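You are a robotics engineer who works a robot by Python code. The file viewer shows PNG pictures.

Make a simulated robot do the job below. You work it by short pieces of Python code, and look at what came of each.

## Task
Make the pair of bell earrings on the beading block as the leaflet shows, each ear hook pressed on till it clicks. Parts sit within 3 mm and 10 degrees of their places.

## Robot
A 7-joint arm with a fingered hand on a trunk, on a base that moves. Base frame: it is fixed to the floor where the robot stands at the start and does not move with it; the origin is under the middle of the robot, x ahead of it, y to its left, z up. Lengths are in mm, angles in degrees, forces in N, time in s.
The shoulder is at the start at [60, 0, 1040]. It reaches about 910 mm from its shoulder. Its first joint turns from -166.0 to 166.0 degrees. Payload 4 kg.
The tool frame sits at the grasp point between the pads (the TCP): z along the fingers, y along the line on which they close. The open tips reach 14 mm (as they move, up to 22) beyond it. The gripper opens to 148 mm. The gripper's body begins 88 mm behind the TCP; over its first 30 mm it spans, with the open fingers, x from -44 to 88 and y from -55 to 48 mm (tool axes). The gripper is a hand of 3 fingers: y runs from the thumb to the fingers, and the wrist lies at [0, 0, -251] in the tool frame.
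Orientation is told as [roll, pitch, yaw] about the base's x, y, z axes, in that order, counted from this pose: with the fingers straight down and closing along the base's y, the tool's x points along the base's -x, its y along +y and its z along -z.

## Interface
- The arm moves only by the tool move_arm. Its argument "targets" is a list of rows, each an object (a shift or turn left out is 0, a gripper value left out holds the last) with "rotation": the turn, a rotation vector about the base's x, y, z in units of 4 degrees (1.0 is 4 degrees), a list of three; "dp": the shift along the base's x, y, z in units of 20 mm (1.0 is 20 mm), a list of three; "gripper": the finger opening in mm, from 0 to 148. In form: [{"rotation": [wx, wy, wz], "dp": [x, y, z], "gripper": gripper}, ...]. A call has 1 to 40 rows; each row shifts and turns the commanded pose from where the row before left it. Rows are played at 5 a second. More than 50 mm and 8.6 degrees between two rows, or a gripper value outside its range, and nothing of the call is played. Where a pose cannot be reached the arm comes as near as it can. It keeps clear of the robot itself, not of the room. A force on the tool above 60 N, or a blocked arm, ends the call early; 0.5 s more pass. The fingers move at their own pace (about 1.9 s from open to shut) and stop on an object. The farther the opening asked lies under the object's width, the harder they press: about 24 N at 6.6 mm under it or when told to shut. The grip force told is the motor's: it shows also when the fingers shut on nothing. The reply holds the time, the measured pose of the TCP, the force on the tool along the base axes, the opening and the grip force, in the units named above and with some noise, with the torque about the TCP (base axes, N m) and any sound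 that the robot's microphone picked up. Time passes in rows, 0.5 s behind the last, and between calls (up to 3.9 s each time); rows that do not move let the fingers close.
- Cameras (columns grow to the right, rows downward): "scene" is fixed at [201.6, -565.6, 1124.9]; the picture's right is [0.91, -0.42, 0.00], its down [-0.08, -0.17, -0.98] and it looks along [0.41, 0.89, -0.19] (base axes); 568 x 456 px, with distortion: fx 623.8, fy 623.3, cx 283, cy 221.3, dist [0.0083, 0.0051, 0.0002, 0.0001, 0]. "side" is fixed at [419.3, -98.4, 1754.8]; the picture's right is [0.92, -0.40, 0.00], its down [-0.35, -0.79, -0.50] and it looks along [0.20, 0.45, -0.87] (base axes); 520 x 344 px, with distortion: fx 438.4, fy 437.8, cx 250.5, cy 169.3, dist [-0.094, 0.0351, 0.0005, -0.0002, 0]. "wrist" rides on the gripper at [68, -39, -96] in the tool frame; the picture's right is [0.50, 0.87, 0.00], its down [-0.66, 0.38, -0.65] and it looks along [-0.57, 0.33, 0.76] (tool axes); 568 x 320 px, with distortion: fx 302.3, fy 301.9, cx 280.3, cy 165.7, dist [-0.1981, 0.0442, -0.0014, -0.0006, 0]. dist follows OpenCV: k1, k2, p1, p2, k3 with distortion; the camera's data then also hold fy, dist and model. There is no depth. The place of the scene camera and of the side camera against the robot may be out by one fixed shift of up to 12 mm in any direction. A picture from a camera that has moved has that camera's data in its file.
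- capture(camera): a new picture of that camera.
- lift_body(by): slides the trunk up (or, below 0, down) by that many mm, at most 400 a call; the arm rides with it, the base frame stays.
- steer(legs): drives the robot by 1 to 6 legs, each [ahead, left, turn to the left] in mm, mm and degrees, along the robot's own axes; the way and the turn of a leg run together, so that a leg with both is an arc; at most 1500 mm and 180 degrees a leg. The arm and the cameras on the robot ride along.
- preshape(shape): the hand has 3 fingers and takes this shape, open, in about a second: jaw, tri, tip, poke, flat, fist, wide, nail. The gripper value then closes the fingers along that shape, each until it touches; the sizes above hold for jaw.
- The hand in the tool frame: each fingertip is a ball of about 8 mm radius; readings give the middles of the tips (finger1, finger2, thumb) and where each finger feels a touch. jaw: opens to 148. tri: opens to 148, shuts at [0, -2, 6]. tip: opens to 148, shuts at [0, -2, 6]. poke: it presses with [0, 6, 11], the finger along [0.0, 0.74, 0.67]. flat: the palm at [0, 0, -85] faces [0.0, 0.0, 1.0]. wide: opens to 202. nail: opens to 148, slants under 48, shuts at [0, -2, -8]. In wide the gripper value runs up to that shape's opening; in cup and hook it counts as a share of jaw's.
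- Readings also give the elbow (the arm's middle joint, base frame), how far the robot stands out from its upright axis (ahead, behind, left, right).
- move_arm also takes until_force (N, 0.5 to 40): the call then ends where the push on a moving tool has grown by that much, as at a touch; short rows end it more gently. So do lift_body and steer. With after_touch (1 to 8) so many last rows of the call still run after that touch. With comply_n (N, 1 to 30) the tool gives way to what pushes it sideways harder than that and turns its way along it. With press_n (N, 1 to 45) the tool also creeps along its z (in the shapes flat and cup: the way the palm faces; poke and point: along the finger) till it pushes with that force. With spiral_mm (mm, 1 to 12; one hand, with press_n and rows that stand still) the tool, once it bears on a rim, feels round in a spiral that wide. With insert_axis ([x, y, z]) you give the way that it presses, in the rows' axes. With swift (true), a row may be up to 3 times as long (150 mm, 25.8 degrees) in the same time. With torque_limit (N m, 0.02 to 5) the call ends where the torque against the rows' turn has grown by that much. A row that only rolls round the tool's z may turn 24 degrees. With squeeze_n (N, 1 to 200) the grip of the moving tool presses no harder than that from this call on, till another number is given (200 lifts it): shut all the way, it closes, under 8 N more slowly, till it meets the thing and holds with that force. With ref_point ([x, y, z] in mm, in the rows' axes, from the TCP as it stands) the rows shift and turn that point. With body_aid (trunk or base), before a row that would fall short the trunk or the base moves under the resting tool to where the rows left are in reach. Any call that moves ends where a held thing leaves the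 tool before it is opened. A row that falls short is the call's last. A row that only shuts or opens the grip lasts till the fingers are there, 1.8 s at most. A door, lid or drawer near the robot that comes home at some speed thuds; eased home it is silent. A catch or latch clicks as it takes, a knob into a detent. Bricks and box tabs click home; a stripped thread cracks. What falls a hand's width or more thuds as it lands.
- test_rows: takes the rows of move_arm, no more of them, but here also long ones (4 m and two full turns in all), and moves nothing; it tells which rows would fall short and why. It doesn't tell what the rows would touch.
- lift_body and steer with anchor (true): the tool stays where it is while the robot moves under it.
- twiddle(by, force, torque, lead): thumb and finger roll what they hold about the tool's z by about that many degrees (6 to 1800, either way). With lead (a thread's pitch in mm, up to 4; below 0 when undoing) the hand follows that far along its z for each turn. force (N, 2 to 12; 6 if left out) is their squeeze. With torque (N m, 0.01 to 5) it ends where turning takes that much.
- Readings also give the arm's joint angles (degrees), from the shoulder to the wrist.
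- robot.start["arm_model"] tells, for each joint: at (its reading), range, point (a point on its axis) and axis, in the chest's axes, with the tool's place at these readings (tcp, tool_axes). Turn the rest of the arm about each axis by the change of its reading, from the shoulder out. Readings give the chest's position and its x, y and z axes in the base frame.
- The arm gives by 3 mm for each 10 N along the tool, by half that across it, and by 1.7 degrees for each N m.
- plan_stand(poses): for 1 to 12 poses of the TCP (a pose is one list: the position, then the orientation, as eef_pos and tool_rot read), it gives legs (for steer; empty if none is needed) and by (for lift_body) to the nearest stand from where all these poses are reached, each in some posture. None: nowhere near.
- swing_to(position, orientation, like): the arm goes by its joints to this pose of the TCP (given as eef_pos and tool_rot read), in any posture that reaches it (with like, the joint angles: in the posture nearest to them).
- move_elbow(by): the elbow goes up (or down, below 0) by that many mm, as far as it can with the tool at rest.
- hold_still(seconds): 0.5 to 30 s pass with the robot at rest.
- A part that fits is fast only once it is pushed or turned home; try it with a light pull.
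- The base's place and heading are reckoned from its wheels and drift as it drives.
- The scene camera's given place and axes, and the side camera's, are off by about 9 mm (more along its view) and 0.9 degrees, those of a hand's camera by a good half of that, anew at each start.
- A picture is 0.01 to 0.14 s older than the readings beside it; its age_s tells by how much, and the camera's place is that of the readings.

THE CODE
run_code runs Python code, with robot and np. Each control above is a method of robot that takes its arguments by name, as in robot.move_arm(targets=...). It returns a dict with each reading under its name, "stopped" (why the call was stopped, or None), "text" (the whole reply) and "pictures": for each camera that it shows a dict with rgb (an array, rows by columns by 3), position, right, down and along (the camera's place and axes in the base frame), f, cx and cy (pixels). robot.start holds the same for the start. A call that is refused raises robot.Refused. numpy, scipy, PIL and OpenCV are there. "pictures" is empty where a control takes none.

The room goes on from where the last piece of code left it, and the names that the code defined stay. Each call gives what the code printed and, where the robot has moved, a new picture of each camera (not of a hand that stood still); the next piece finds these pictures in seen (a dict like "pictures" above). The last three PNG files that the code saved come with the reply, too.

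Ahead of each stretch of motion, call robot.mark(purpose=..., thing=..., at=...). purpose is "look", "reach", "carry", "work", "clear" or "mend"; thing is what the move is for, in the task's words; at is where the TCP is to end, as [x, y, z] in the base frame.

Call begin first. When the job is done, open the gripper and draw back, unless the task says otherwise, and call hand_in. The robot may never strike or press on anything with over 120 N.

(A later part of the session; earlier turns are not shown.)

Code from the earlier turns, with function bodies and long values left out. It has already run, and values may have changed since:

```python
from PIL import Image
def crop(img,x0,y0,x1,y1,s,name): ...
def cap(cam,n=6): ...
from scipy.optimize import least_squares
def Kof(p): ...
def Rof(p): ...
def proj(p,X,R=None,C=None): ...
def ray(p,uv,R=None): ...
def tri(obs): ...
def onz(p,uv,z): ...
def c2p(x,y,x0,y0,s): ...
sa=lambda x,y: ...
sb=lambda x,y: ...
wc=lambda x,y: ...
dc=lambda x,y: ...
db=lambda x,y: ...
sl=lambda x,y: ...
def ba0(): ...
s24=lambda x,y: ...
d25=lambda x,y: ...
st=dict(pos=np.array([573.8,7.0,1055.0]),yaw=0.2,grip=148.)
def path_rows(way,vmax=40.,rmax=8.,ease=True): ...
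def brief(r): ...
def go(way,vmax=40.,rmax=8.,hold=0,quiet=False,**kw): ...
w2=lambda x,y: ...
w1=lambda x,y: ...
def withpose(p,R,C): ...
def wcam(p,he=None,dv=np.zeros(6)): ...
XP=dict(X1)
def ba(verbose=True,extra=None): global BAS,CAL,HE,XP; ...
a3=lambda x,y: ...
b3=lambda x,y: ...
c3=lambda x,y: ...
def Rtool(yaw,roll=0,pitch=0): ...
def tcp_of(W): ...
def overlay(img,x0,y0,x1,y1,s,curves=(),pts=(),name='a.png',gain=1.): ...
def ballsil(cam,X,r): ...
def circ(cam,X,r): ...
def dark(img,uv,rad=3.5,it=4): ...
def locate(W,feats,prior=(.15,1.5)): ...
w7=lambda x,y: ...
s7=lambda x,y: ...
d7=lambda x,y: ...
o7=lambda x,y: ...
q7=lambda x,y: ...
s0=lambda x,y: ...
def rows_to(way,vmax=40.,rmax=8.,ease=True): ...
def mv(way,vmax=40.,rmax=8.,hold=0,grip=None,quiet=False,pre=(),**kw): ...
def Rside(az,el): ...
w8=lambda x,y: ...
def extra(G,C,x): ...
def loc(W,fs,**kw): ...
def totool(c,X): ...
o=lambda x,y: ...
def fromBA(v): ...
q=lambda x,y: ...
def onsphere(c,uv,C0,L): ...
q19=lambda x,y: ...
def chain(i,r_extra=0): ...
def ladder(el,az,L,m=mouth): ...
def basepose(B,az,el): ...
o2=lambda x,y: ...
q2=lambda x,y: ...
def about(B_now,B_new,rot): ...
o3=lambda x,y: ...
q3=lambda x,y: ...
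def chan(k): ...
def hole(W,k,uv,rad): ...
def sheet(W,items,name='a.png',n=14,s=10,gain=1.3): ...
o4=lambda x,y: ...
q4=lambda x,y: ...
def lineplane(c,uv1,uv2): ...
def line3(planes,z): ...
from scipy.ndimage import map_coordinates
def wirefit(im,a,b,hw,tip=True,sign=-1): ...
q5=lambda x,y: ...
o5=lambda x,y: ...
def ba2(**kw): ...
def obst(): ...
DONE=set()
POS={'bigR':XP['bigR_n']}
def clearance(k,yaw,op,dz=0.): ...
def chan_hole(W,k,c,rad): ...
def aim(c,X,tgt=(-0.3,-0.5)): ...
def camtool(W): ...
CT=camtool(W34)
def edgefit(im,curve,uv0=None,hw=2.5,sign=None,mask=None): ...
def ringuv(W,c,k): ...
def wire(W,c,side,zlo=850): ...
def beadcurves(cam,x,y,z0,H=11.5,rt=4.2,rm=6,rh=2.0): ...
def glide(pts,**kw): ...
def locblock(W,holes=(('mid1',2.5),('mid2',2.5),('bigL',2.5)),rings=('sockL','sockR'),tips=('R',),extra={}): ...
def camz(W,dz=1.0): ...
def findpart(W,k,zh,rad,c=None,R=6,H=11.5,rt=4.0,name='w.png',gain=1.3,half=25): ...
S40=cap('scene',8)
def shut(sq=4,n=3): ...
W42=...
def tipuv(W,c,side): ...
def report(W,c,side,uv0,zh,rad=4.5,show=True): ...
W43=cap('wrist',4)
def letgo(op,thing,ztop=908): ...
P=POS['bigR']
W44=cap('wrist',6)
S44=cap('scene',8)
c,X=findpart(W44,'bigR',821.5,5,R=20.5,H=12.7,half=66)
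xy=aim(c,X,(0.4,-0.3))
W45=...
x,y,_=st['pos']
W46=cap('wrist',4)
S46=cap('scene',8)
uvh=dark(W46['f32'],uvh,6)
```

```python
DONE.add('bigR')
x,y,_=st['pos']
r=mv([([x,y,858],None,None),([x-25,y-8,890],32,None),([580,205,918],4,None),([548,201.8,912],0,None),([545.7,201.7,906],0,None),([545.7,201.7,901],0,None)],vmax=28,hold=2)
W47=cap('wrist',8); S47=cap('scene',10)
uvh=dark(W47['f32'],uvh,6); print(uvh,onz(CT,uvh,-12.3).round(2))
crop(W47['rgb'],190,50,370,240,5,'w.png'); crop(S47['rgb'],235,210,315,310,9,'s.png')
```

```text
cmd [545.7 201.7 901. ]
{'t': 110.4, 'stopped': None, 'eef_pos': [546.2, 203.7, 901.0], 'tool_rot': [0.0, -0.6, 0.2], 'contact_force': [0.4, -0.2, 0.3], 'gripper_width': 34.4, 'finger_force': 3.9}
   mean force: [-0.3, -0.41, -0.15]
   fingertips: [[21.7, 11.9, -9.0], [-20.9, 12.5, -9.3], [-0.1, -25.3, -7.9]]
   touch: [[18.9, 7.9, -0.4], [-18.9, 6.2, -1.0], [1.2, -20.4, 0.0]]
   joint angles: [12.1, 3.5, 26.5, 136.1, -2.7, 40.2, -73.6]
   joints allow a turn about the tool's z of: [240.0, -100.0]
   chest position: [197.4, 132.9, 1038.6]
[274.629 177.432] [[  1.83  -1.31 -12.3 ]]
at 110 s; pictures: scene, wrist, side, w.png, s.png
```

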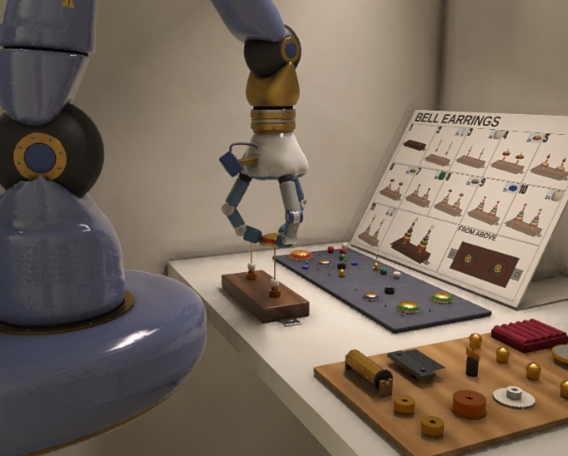

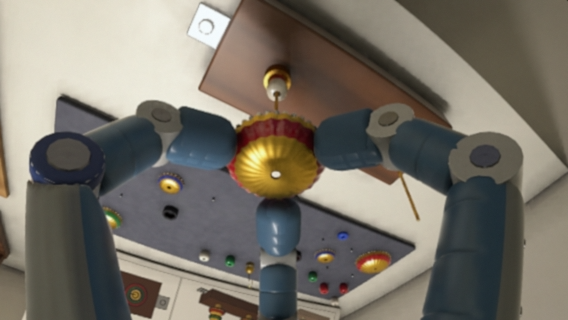

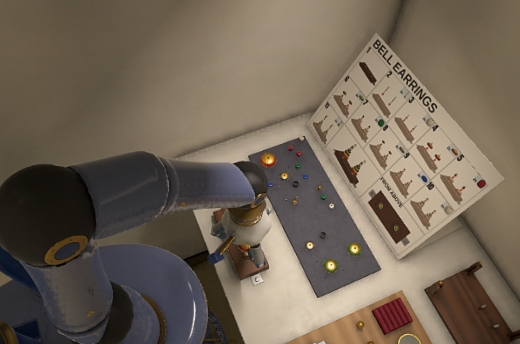

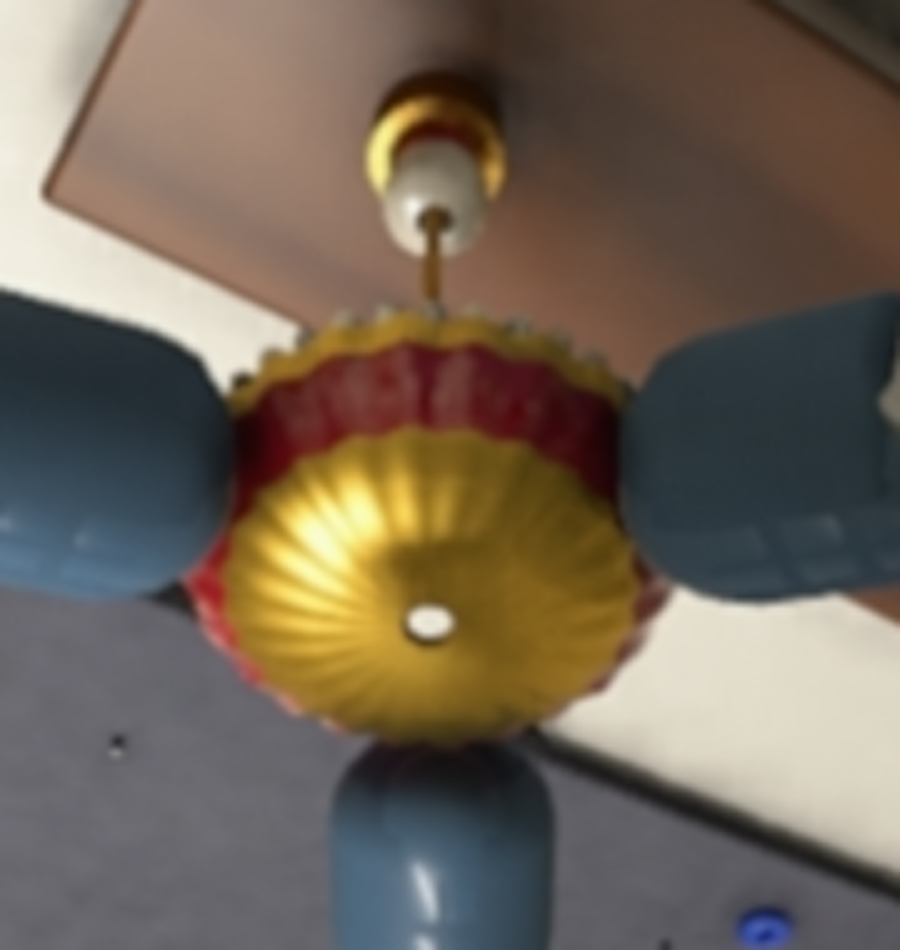

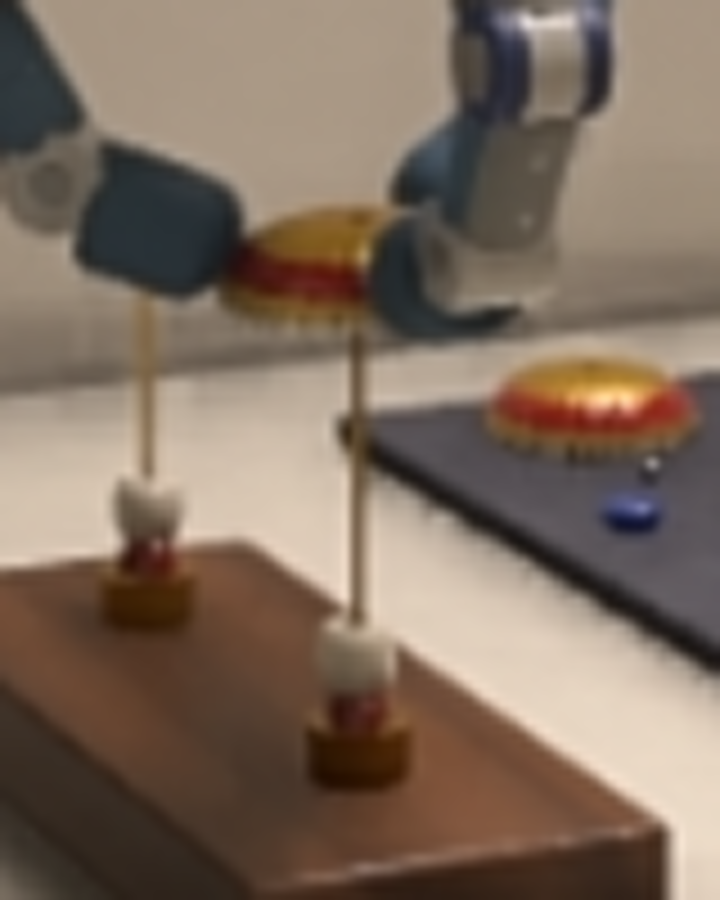

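```python
def band_edges(W,cam,X,r,z,n=72,hw=5,kind='top',nrm=(0,0,1)):
    """points of the gold/colour boundary near a model circle"""
    f=W['f32']; g=f[:,:,1]/(f[:,:,0]+8)   # green/red ratio: high on gold, low on red
    P=circ3(cam,X,r,z,nrm,n); cen=P.mean(0); T=np.roll(P,-1,0)-np.roll(P,1,0); N=np.c_[T[:,1],-T[:,0]]; N/=np.linalg.norm(N,axis=1)[:,None]; N*=np.sign(((P-cen)*N).sum(1))[:,None]
    s=np.arange(-hw,hw+.01,.1); G=P[:,None,:]+s[None,:,None]*N[:,None,:]; v=map_coordinates(g,[G[...,1],G[...,0]],order=3); d=np.gradient(v,axis=1)*(-1 if kind=='top' else 1)
    w=np.clip(d-.6*d.max(1)[:,None],0,None); o=(w*s).sum(1)/(w.sum(1)+1e-9); ok=d.max(1)>0.008
    return (P+o[:,None]*N)[ok]
def circ3(cam,X,r,z,nrm=(0,0,1),n=72):
    nrm=np.array(nrm,float); nrm/=np.linalg.norm(nrm); a=np.cross([0,1,0],nrm); a/=np.linalg.norm(a); b=np.cross(nrm,a); t=np.linspace(0,2*np.pi,n,endpoint=False)[:,None]
    return proj(cam,np.array(X)+z*nrm+r*(np.cos(t)*a+np.sin(t)*b))
def cdist(P,Q):
    """signed distance of points Q to closed polyline P"""
    from scipy.spatial import cKDTree
    i=cKDTree(P).query(Q)[1]; T=np.roll(P,-1,0)-np.roll(P,1,0); N=np.c_[T[:,1],-T[:,0]]; N/=np.linalg.norm(N,axis=1)[:,None]
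    return ((Q-P[i])*N[i]).sum(1)
# tool frame: +z is down; dome origin = top of the hole
X45=onz(CT,(276.6,179.9),-12.3)[0]
E=band_edges(W45,CT,X45,16.5,3.5); E=E[E[:,1]<178]
s=least_squares(lambda p:cdist(circ3(CT,X45,p[0],p[1],n=400),E),[16.5,3.5],loss='soft_l1',f_scale=.4); print('top band',s.x,np.median(np.abs(s.fun))); B1=s.x
E2=band_edges(W45,CT,X45,20.3,9,kind='low',hw=4); E2=E2[(E2[:,1]<131)&(np.abs(E2[:,0]-277)<28)]
s=least_squares(lambda p:np.r_[cdist(circ3(CT,X45,p[0],p[1],n=400),E2),(p[0]-20.3)*1],[20.3,9],loss='soft_l1',f_scale=.4); print('low band',s.x,np.median(np.abs(s.fun))); B2=s.x
t1=overlay(W45['rgb'],215,100,340,215,7,name=None,pts=[(E,(0,255,0)),(E2,(0,255,255))],curves=[(circ3(CT,X45,*B1),(0,0,255)),(circ3(CT,X45,*B2),(0,0,255))],gain=1.3)
uvb=dark(255-W47['f32'][:,:,2:3],(275.6,174),6); print(uvb)
X0=X45+[0,0,3]
F1=band_edges(W47,CT,X0,*B1); F1=F1[F1[:,1]<176]; F2=band_edges(W47,CT,X0,*B2,kind='low',hw=4); F2=F2[(F2[:,1]<127)&(np.abs(F2[:,0]-277)<28)]
def resd(p): 
    nr=(p[3],p[4],1); return np.r_[cdist(circ3(CT,p[:3],*B1,nr,400),F1),cdist(circ3(CT,p[:3],*B2,nr,400),F2),(proj(CT,p[:3])[0]-uvb)*5]
s=least_squares(resd,np.r_[X0,0,0],loss='soft_l1',f_scale=.4); p=s.x; print(X45,p,np.degrees(p[3:]),np.median(np.abs(s.fun)),np.sqrt(np.diag(np.linalg.inv(s.jac.T@s.jac)))*.4)
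t2=overlay(W47['rgb'],215,100,340,215,7,name=None,pts=[(F1,(0,255,0)),(F2,(0,255,255))],curves=[(circ3(CT,p[:3],*B1,(p[3],p[4],1)),(0,0,255)),(circ3(CT,p[:3],*B2,(p[3],p[4],1)),(0,0,255))],gain=1.1)
Image.fromarray(np.hstack([t1,t2])).save('w.png')
```

```text
top band [16.231  2.572] 0.4176648388582713
low band [20.191  7.444] 0.6035328435818657
[275.507 173.844]
[  1.1    -0.043 -12.3  ] [ 0.698 -0.347 -8.682 -0.027  0.015] [-1.567  0.846] 0.3792642284473152 [0.188 0.099 0.239 0.014 0.011]
at 110 s; pictures: w.png
```

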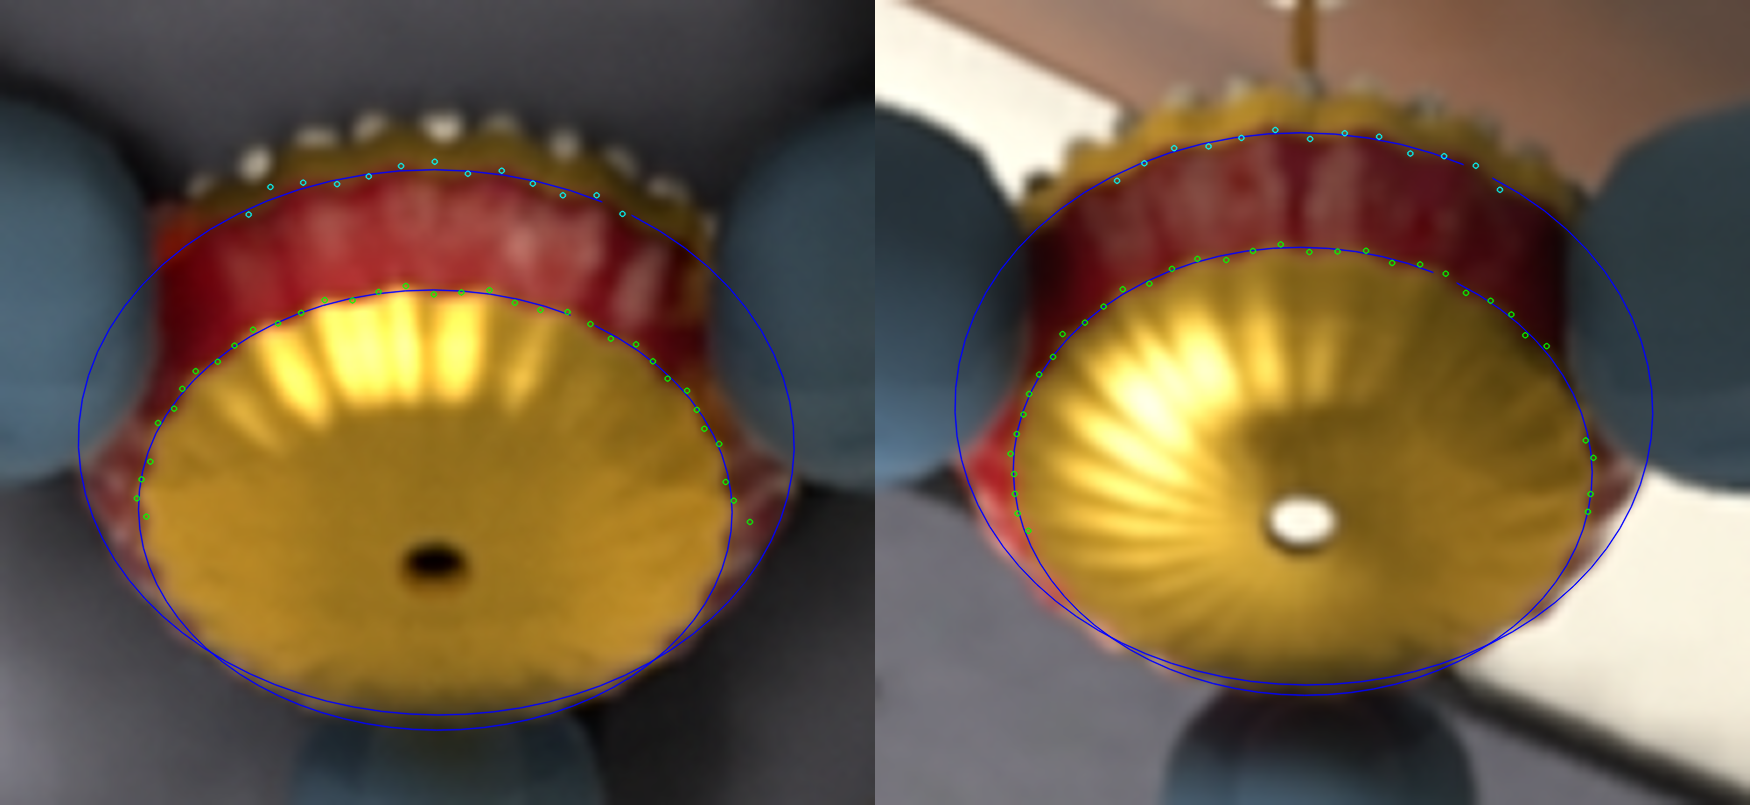

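```python
Pd=p.copy()
def ringuv(W,c,k,near=False):
    im=W['f32'][:,:,1]; cv=circ(c,XP[k],8.1)
    if not near:
        sh,e=edgefit(im,cv,hw=2.5,sign=-1)
    else:
        v=proj(c,XP[k]+[0,0,10])[0]-proj(c,XP[k])[0]; v/=np.linalg.norm(v)
        sh,e=edgefit(im,cv,hw=2.5,sign=-1,mask=lambda d:(d@v)/np.linalg.norm(d,axis=1)<0.3)
    return proj(c,XP[k])[0]+sh[:2],sh,e
c42=locblock(W42,holes=(('bigR_n',2.5),('bigL',2.2),('small1',2.2),('pearl3_h',2.0)),rings=('sockR',),tips=())
def patch(Wa,ca,Wb,cb,X,half=9,ch=None):
    """where the landmark X of picture a lies in picture b (translation-only alignment)"""
    ua=proj(ca,X)[0]; ub=proj(cb,X)[0]
    g=lambda W:(W['f32'].mean(2) if ch is None else W['f32'][:,:,ch])
    ys,xs=np.mgrid[-half:half+1,-half:half+1].astype(float); wt=np.exp(-(xs**2+ys**2)/(2*(half*.6)**2))
    # local affine from the horizontal plane through X
    J=lambda c_:np.c_[proj(c_,X+[1,0,0])[0]-proj(c_,X)[0],proj(c_,X+[0,1,0])[0]-proj(c_,X)[0]]
    M=J(cb)@np.linalg.inv(J(ca)); xb=M[0,0]*xs+M[0,1]*ys; yb=M[1,0]*xs+M[1,1]*ys
    A=map_coordinates(g(Wa),[ua[1]+ys,ua[0]+xs],order=3); gb=g(Wb)
    def f(q):
        B=map_coordinates(gb,[ub[1]+q[1]+yb,ub[0]+q[0]+xb],order=3); D=np.c_[B.ravel(),np.ones(B.size),xs.ravel(),ys.ravel()]*wt.reshape(-1,1)
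        co=np.linalg.lstsq(D,(A*wt).ravel(),rcond=None)[0]; return D@co-(A*wt).ravel()
    best=min(((np.sum(f((i,j))**2),i,j) for i in (-3,-1.5,0,1.5,3) for j in (-3,-1.5,0,1.5,3)))
    s=least_squares(f,best[1:],diff_step=None,x_scale=1,method='lm'); q=np.sqrt(np.sum(s.fun**2)/np.sum(((A-np.average(A,weights=wt))*wt)**2))
    return ub+s.x,q
def relocate(W,Wref,cref,names,extra={},sig=.15,half=8,qmax=.35,verbose=True):
    c=wcam(W); F={}
    for k in names:
        uv,q=patch(Wref,cref,W,c,XP[k],half)
        if q<qmax: F[k]=(uv,sig*(1+q*4))
        elif verbose: print('skip',k,round(q,2))
    F.update(extra); c=locate(W,F); c['Rt']=tcp_of(W)[1]; return c
XP['screwR']=onz(c42,(208,25.5),806)[0]
c=relocate(W47,W42,c42,['blkBR','screwR','matFR','pearl3','green2','bigL','small1','blue1','red1'],extra={'sockR':(ringuv(W47,wcam(W47),'sockR',True)[0],.3),'tipL':(wire(W47,wcam(W47),'L',875)[1],.5)})
print({k:v.tolist() for k,v in c['res'].items()},c['tcp']-st['pos'],np.degrees(c['d'][:3]))
XP['tipR0']=XP['tipR'].copy()
tR=c42['tcp']+c42['Rt']@np.array([1.0,-0.3,7.0]); print('tipR from W42',tR)
print('tip in tool',totool(c,XP['tipR']),totool(c,tR),'dome',Pd[:3])
# scene check
Sc=CAL['S']; Xd=c['tcp']+c['Rt']@Pd[:3]; nr=c['Rt']@np.array([Pd[3],Pd[4],1])
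for S in (S40,S47): print(wirefit(S['f32'][:,:,2],(274.5,276),(274.5,250),2.0,tip=False))
print(proj(Sc,[XP['tipR'],XP['tipR']-[0,0,10],tR]),proj(Sc,Xd))
overlay(S47['rgb'],250,222,295,262,20,curves=[(circ3(Sc,Xd,*B1,nr),(0,255,0)),(circ3(Sc,Xd,*B2,nr),(0,255,0)),(circ3(Sc,Xd,1.6,0,nr),(0,255,255))],pts=[(proj(Sc,tR),(255,0,255))],name='s.png',gain=1.3)
```

```text
skip blue1 0.36
{'blkBR': [0.07, -0.2], 'screwR': [0.09, -0.03], 'matFR': [-0.03, 0.15], 'pearl3': [-0.05, 0.12], 'green2': [1.21, 0.12], 'bigL': [-0.65, 0.04], 'small1': [-0.24, -0.01], 'red1': [0.88, -0.06], 'sockR': [0.04, -0.23], 'tipL': [-0.54, 0.64]} [-0.277  1.429  1.461] [-0.03  -0.087 -0.096]
tipR from W42 [544.727 201.515 897.746]
tip in tool [ 0.48  -1.864  4.712] [ 0.752 -1.611  4.708] dome [ 0.698 -0.347 -8.682]
(array([274.349, 276.   ]), array([274.352, 250.   ]))
(array([274.347, 276.   ]), array([274.36, 250.  ]))
[[274.286 243.459]
 [274.303 250.52 ]
 [274.031 243.437]] [[273.575 233.746]]
at 110 s; pictures: s.png
```

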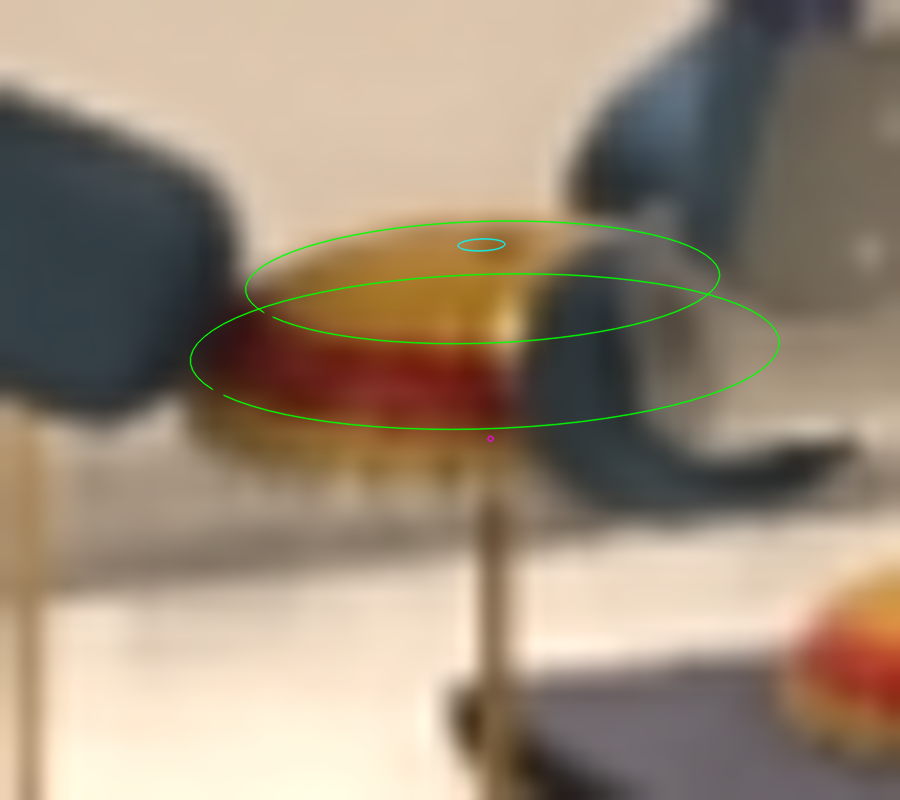

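```python
x,y=st['pos'][:2]+[0.15,-1.4]
r=glide([(x,y,z) for z in (897,893,890.5,888.5,887,885,882,878,873,868,863,858,853)],until_force=2.2)
W48=cap('wrist',6); S48=cap('scene',8)
crop(W48['rgb'],190,70,370,280,4,'w.png'); crop(S48['rgb'],235,210,315,310,9,'s.png')
```

```text
cmd [545.85 200.3  853.  ]
{'t': 113.3, 'stopped': None, 'eef_pos': [545.2, 200.1, 853.6], 'tool_rot': [0.0, -0.6, 0.2], 'contact_force': [0.1, 0.0, -0.6], 'gripper_width': 35.2, 'finger_force': 3.2}
   fingertips: [[20.8, 11.7, -8.9], [-22.4, 12.1, -8.8], [-0.1, -25.3, -7.9]]
   touch: [[17.7, 8.3, -0.8], [-19.6, 6.7, -0.3], [1.1, -19.8, -0.2]]
   joint angles: [10.0, 11.3, 24.7, 138.8, -9.6, 30.7, -67.6]
   joints allow a turn about the tool's z of: [310.0, -160.0]
   chest position: [197.6, 132.9, 1038.6]
at 113 s; pictures: scene, wrist, side, w.png, s.png
```

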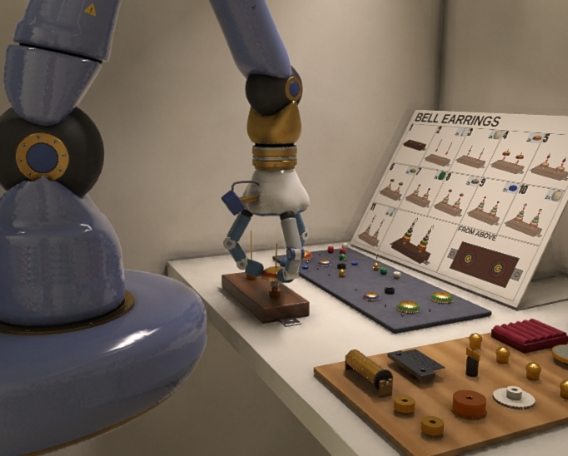

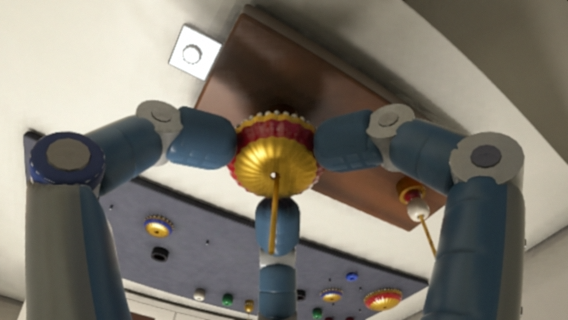

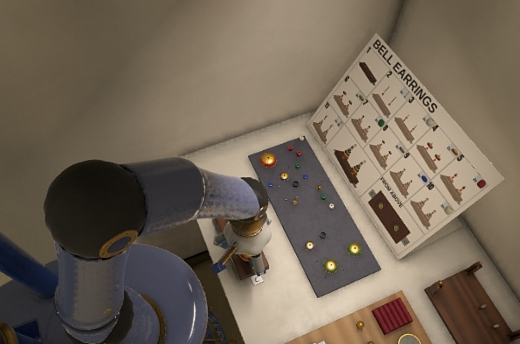

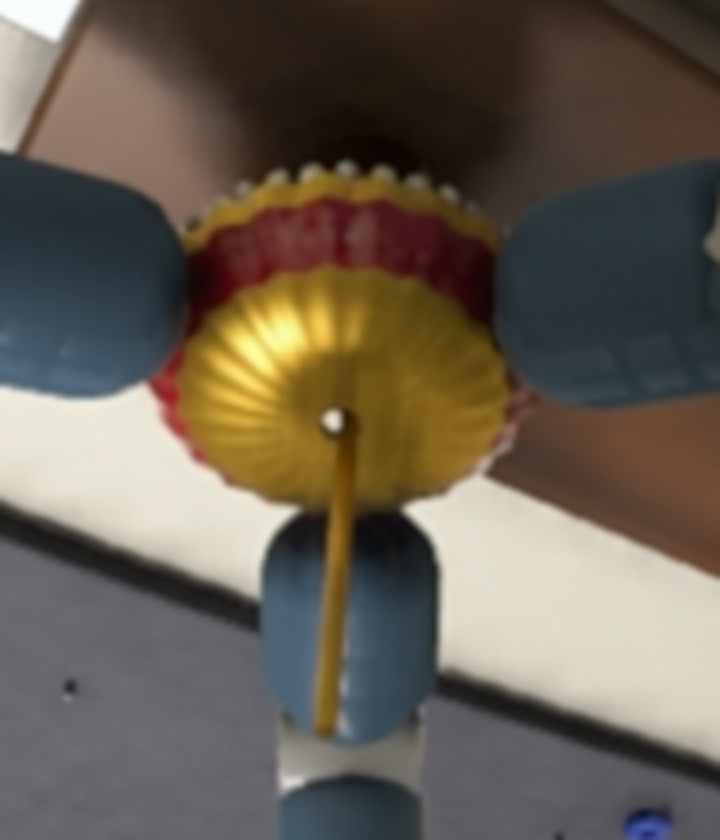

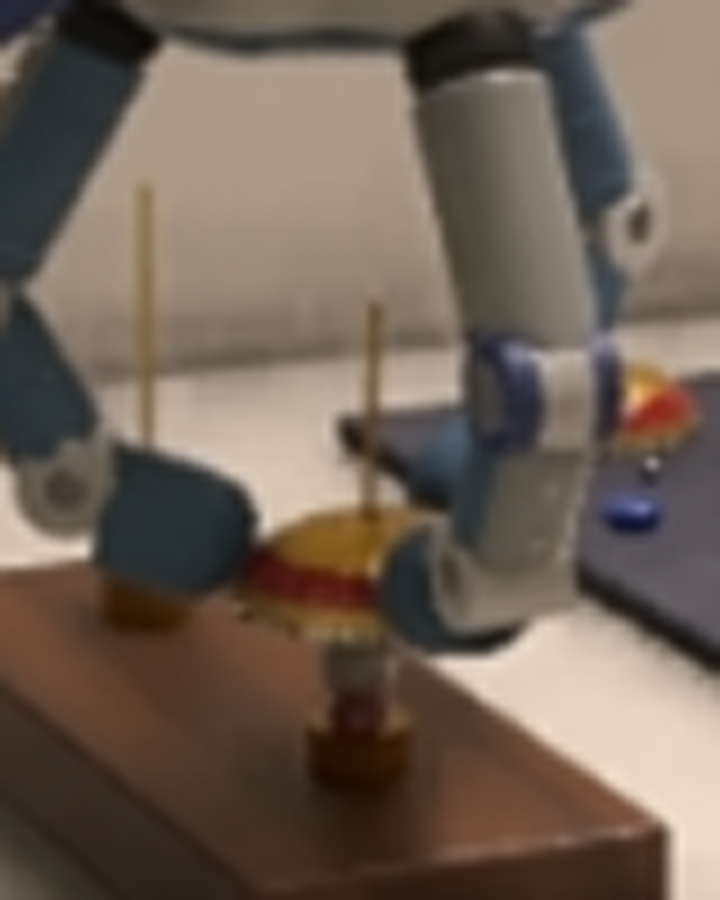

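```python
c43=relocate(W43,W42,c42,['screwR','blkFR','bigL','small1','blue1','small2'],extra={},qmax=.5,half=7)
print({k:v.tolist() for k,v in c43['res'].items()},c43['tcp']-[544.75,201.7,846])
c=relocate(W48,W42,c42,['screwR','blkFR','bigL','small1','blue1','small2','pearl3'],extra={'sockL':(ringuv(W48,wcam(W48),'sockL',True)[0],.4)},qmax=.5,half=7)
print({k:v.tolist() for k,v in c['res'].items()},c['tcp']-st['pos'],np.degrees(c['d'][:3]))
a,b=wirefit(S48['f32'][:,:,2],(275.7,262),(276.3,243),2.0); print(a,b)
ut=c2p(325,730,190,70,4)
Xt,e=tri([(Sc,b),(c,ut)]); print(Xt,e,Xt-XP['sockR'],totool(c,Xt))
print(tcp_of(W47)[0],tcp_of(W48)[0],tcp_of(W42)[0],tcp_of(W43)[0])
```

```text
code86:25: RuntimeWarning: invalid value encountered in scalar divide
  s=least_squares(f,best[1:],diff_step=None,x_scale=1,method='lm'); q=np.sqrt(np.sum(s.fun**2)/np.sum(((A-np.average(A,weights=wt))*wt)**2))
skip blkFR nan
skip small2 0.59
{'screwR': [0.01, 0.0], 'bigL': [0.41, 0.43], 'small1': [-0.75, 0.1], 'blue1': [0.29, -0.89]} [ 0.456 -0.008  1.32 ]
skip blkFR nan
skip small2 0.58
{'screwR': [-0.02, 0.01], 'bigL': [0.67, 1.12], 'small1': [0.83, 0.08], 'blue1': [-0.4, -0.2], 'pearl3': [-0.07, -0.14], 'sockL': [-0.19, 0.0]} [ 0.893 -0.813  1.469] [ 0.108 -0.011  0.13 ]
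[275.556 261.996] [276.21  243.197]
[546.704 198.889 898.299] [array([-0.1,  0.1]), array([-0.2,  0.6])] [ 1.948 -2.63  67.005] [ -0.467  -0.558 -43.828]
[546.133 204.177 902.309] [546.549 201.867 854.13 ] [546.542 201.611 903.768] [546.044 201.373 846.437]
at 113 s; pictures: none, as the robot has not moved
```

```python
x,y=st['pos'][:2]+[-0.9,1.6]
r=glide([(x,y,z) for z in (850,846,842.5)],until_force=2.5)
letgo(50,'big red dome')
S49=cap('scene',8); crop(S49['rgb'],235,210,315,310,9,'s.png')
```

```text
cmd [544.95 201.9  842.5 ]
{'t': 114.3, 'stopped': None, 'eef_pos': [545.4, 203.7, 842.9], 'tool_rot': [0.0, -0.6, 0.2], 'contact_force': [-0.6, 0.0, 0.6], 'gripper_width': 35.2, 'finger_force': 2.7}
   fingertips: [[20.8, 11.7, -8.9], [-22.4, 12.1, -8.8], [-0.1, -25.3, -7.9]]
   touch: [[17.8, 7.9, -1.5], [-18.8, 6.8, 0.0], [0.9, -20.8, 1.0]]
   joint angles: [8.6, 13.2, 23.9, 139.4, -11.5, 28.5, -65.3]
   joints allow a turn about the tool's z of: [310.0, -160.0]
   chest position: [197.5, 132.9, 1038.6]
open 49.2 [-0.4, 0.7, 0.5] []
at 115 s; pictures: scene, wrist, side, s.png
```

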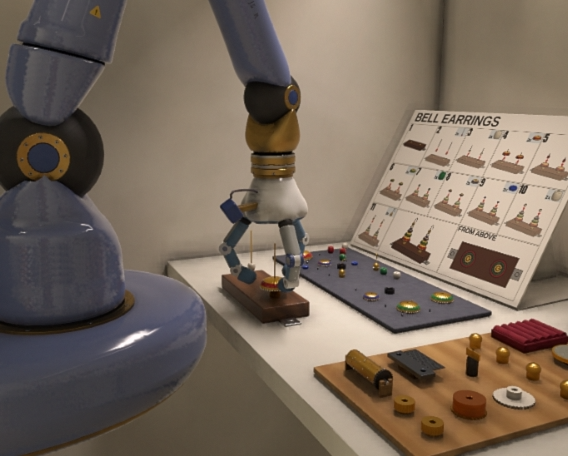

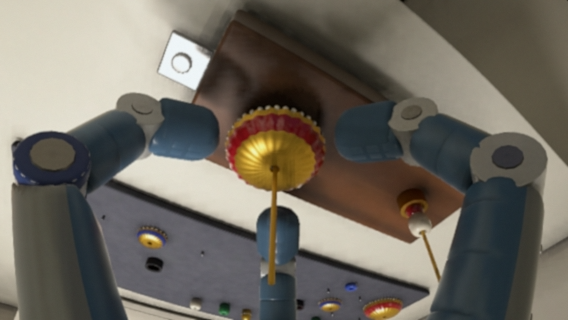

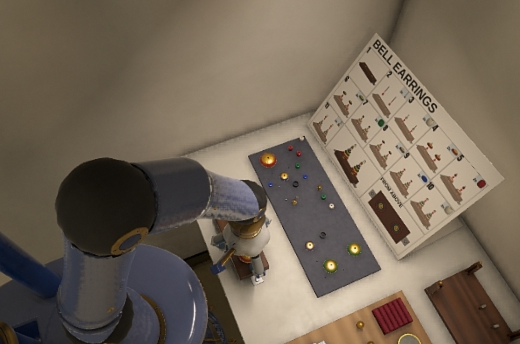

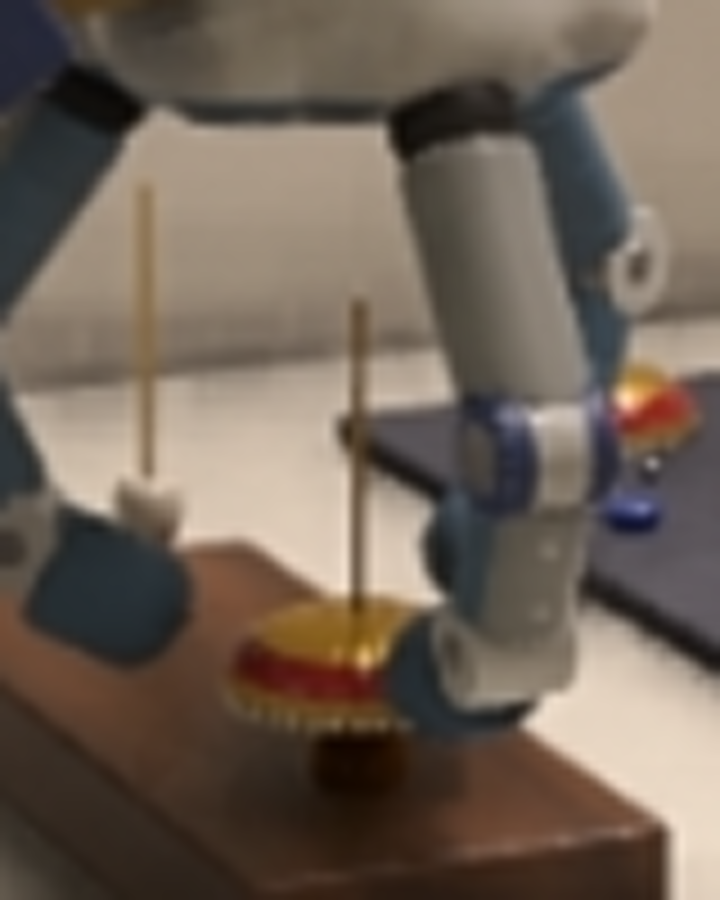

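```python
x,y,_=st['pos']; P=XP['bigL']
robot.mark(purpose='reach',thing='second big red dome',at=[P[0]-.5,P[1]-.5,808])
r=mv([([x,y,862],None,None),([x,y,908],None,None),([x+22,y+20,922],6,None),([665,385,895],50,None),([P[0]-3,P[1]-3,865],57,None),([P[0]-.5,P[1]-.3,850],57,None),([P[0]-.5,P[1]-.3,836],57,None)],vmax=32,hold=1)
W50=cap('wrist',6); S50=cap('scene',8)
c,X=findpart(W50,'bigL',821.5,5,R=20.5,H=12.7,half=66)
crop(S50['rgb'],235,210,335,310,9,'s.png')
```

```text
cmd [689.75 416.43 836.  ]
{'t': 118.6, 'stopped': None, 'eef_pos': [690.4, 416.8, 835.6], 'tool_rot': [0.2, -0.3, 57.0], 'contact_force': [0.0, -0.1, -0.2], 'gripper_width': 49.4, 'finger_force': 0.0}
   fingertips: [[29.0, 16.0, -7.0], [-29.1, 17.4, -6.7], [0.7, -32.2, -6.8]]
   joint angles: [-11.1, 45.1, 32.4, 90.1, -28.1, 52.9, -93.9]
   joints allow a turn about the tool's z of: [320.0, -100.0]
   chest position: [197.5, 132.9, 1038.6]
bigL found [689.74 416.9  821.5 ] vs [690.25 416.73 821.5 ] tool [ 0.63  0.19 15.5 ]
at 119 s; pictures: scene, wrist, side, w.png, s.png
```

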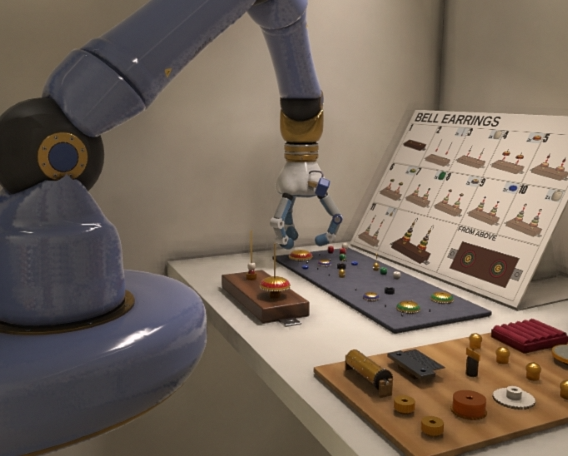

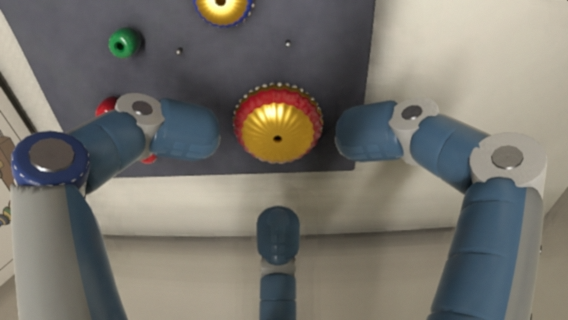

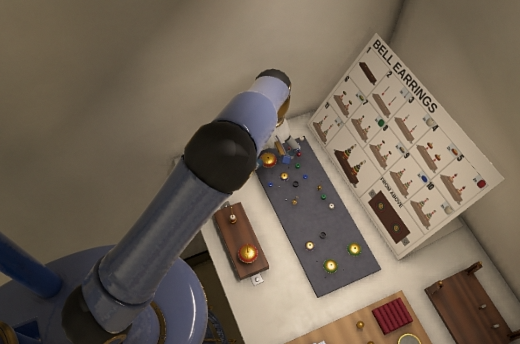

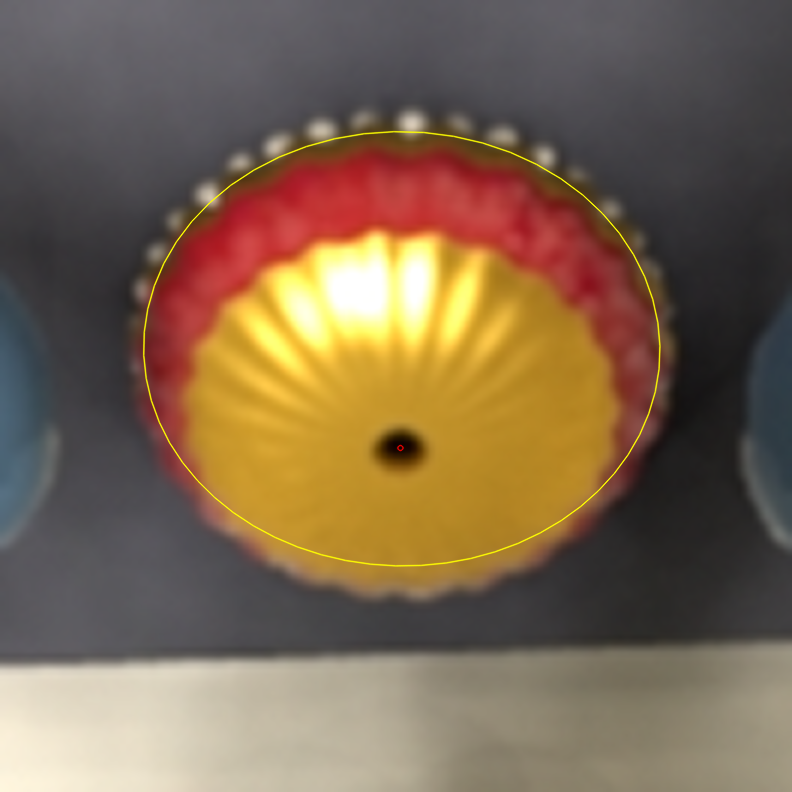

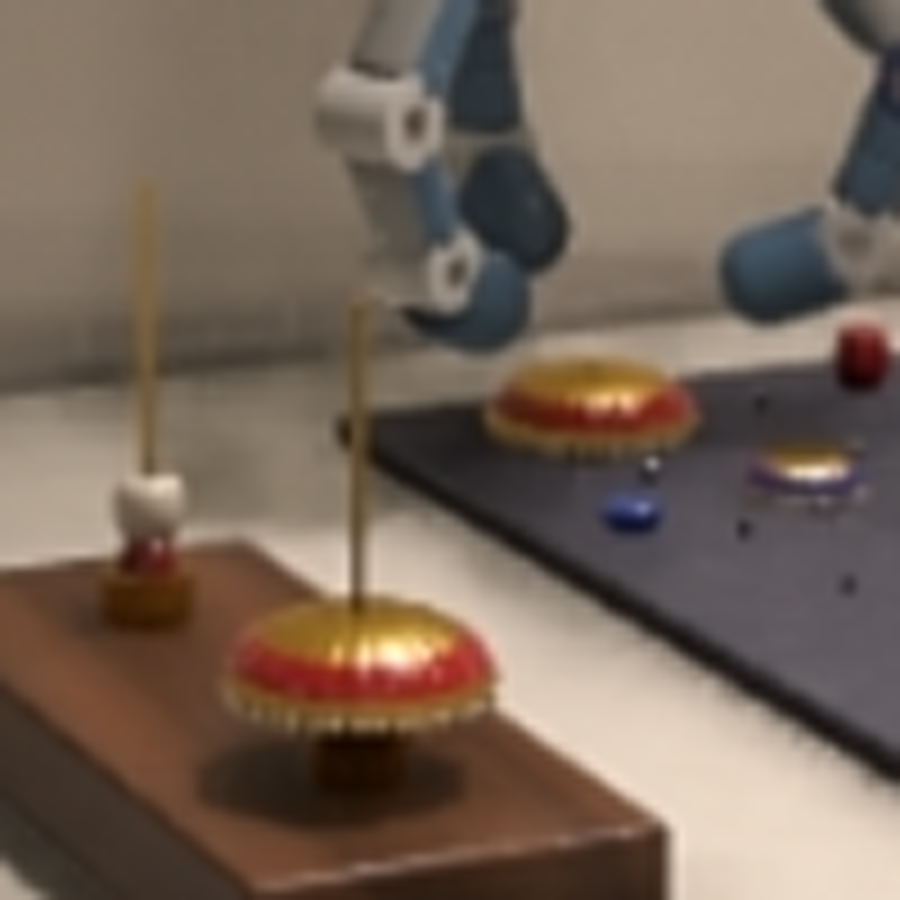

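```python
xy=aim(c,X,(0.6,-0.2)); print(xy)
r=glide([(xy[0],xy[1],z) for z in (831,826,821,816,812,809.8,808.2)],until_force=2.5)
if st['pos'][2]<811:
    r=shut()
    W51=cap('wrist',4)
    uvh=dark(W51['f32'],proj(CT,[0.7,-0.3,-12.3])[0],6); print(uvh,onz(CT,uvh,-12.3).round(2))
    crop(W51['rgb'],190,90,370,240,4,'w0.png')
    if 33<r['gripper_width']<39:
        DONE.add('bigL')
        robot.mark(purpose='carry',thing='second big red dome onto the left pin',at=[546,291.6,843])
        x,y,_=st['pos']
        r=mv([([x,y,835],None,None),([x-25,y-20,880],47,None),([572,312,918],5,None),([549,293,913],0,None),([546.2,291.5,907],0,None),([546.2,291.5,902],0,None)],vmax=22,rmax=6,hold=1)
        W52=cap('wrist',8); S52=cap('scene',10)
        crop(W52['rgb'],190,50,370,240,5,'w.png'); crop(S52['rgb'],215,200,295,300,9,'s.png')
```

```text
[689.395 416.716]
cmd [689.39 416.72 808.2 ]
{'t': 120.3, 'stopped': None, 'eef_pos': [690.4, 417.8, 808.3], 'tool_rot': [0.3, -0.3, 56.8], 'contact_force': [-0.3, 0.2, 2.2], 'gripper_width': 49.4, 'finger_force': 0.1}
   fingertips: [[29.0, 16.0, -7.0], [-29.1, 17.4, -6.7], [0.7, -32.2, -6.8]]
   touch: [[25.4, 11.9, 1.2], -, -]
   joint angles: [-12.0, 47.7, 31.1, 90.5, -29.5, 49.9, -92.8]
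   joints allow a turn about the tool's z of: [320.0, -100.0]
   chest position: [197.4, 132.9, 1038.6]
{'t': 121.4, 'stopped': None, 'eef_pos': [690.4, 417.9, 807.9], 'tool_rot': [0.2, -0.4, 56.9], 'contact_force': [0.1, 0.2, 1.6], 'gripper_width': 36.1, 'finger_force': 3.8}
   mean force: [-0.06, 0.11, 1.12]
   fingertips: [[22.8, 13.0, -8.0], [-21.9, 13.3, -8.0], [-0.5, -25.7, -8.1]]
   touch: [[17.9, 11.4, -4.1], [-16.8, 11.1, -3.4], [-1.4, -19.7, -4.0]]
   joint angles: [-12.0, 47.7, 31.0, 90.5, -29.5, 49.9, -92.8]
   joints allow a turn about the tool's z of: [320.0, -100.0]
   chest position: [197.5, 133.0, 1038.6]
[277.039 180.176] [[  1.06   0.17 -12.3 ]]
cmd [546.2 291.5 902. ]
{'t': 124.9, 'stopped': None, 'eef_pos': [547.5, 291.5, 901.4], 'tool_rot': [0.0, -0.4, 0.4], 'contact_force': [0.0, -0.8, 0.1], 'gripper_width': 34.6, 'finger_force': 3.5}
   fingertips: [[22.4, 12.5, -8.0], [-21.2, 12.3, -7.2], [-0.1, -26.8, -7.5]]
   touch: [[18.0, 10.0, -0.4], [-16.1, 9.8, -1.4], [0.9, -21.7, -0.6]]
   joint angles: [-2.7, 9.1, 27.9, 129.6, -6.6, 42.2, -55.1]
   joints allow a turn about the tool's z of: [230.0, -170.0]
   chest position: [197.6, 133.0, 1038.6]
at 125 s; pictures: scene, wrist, side, w0.png, w.png, s.png
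```

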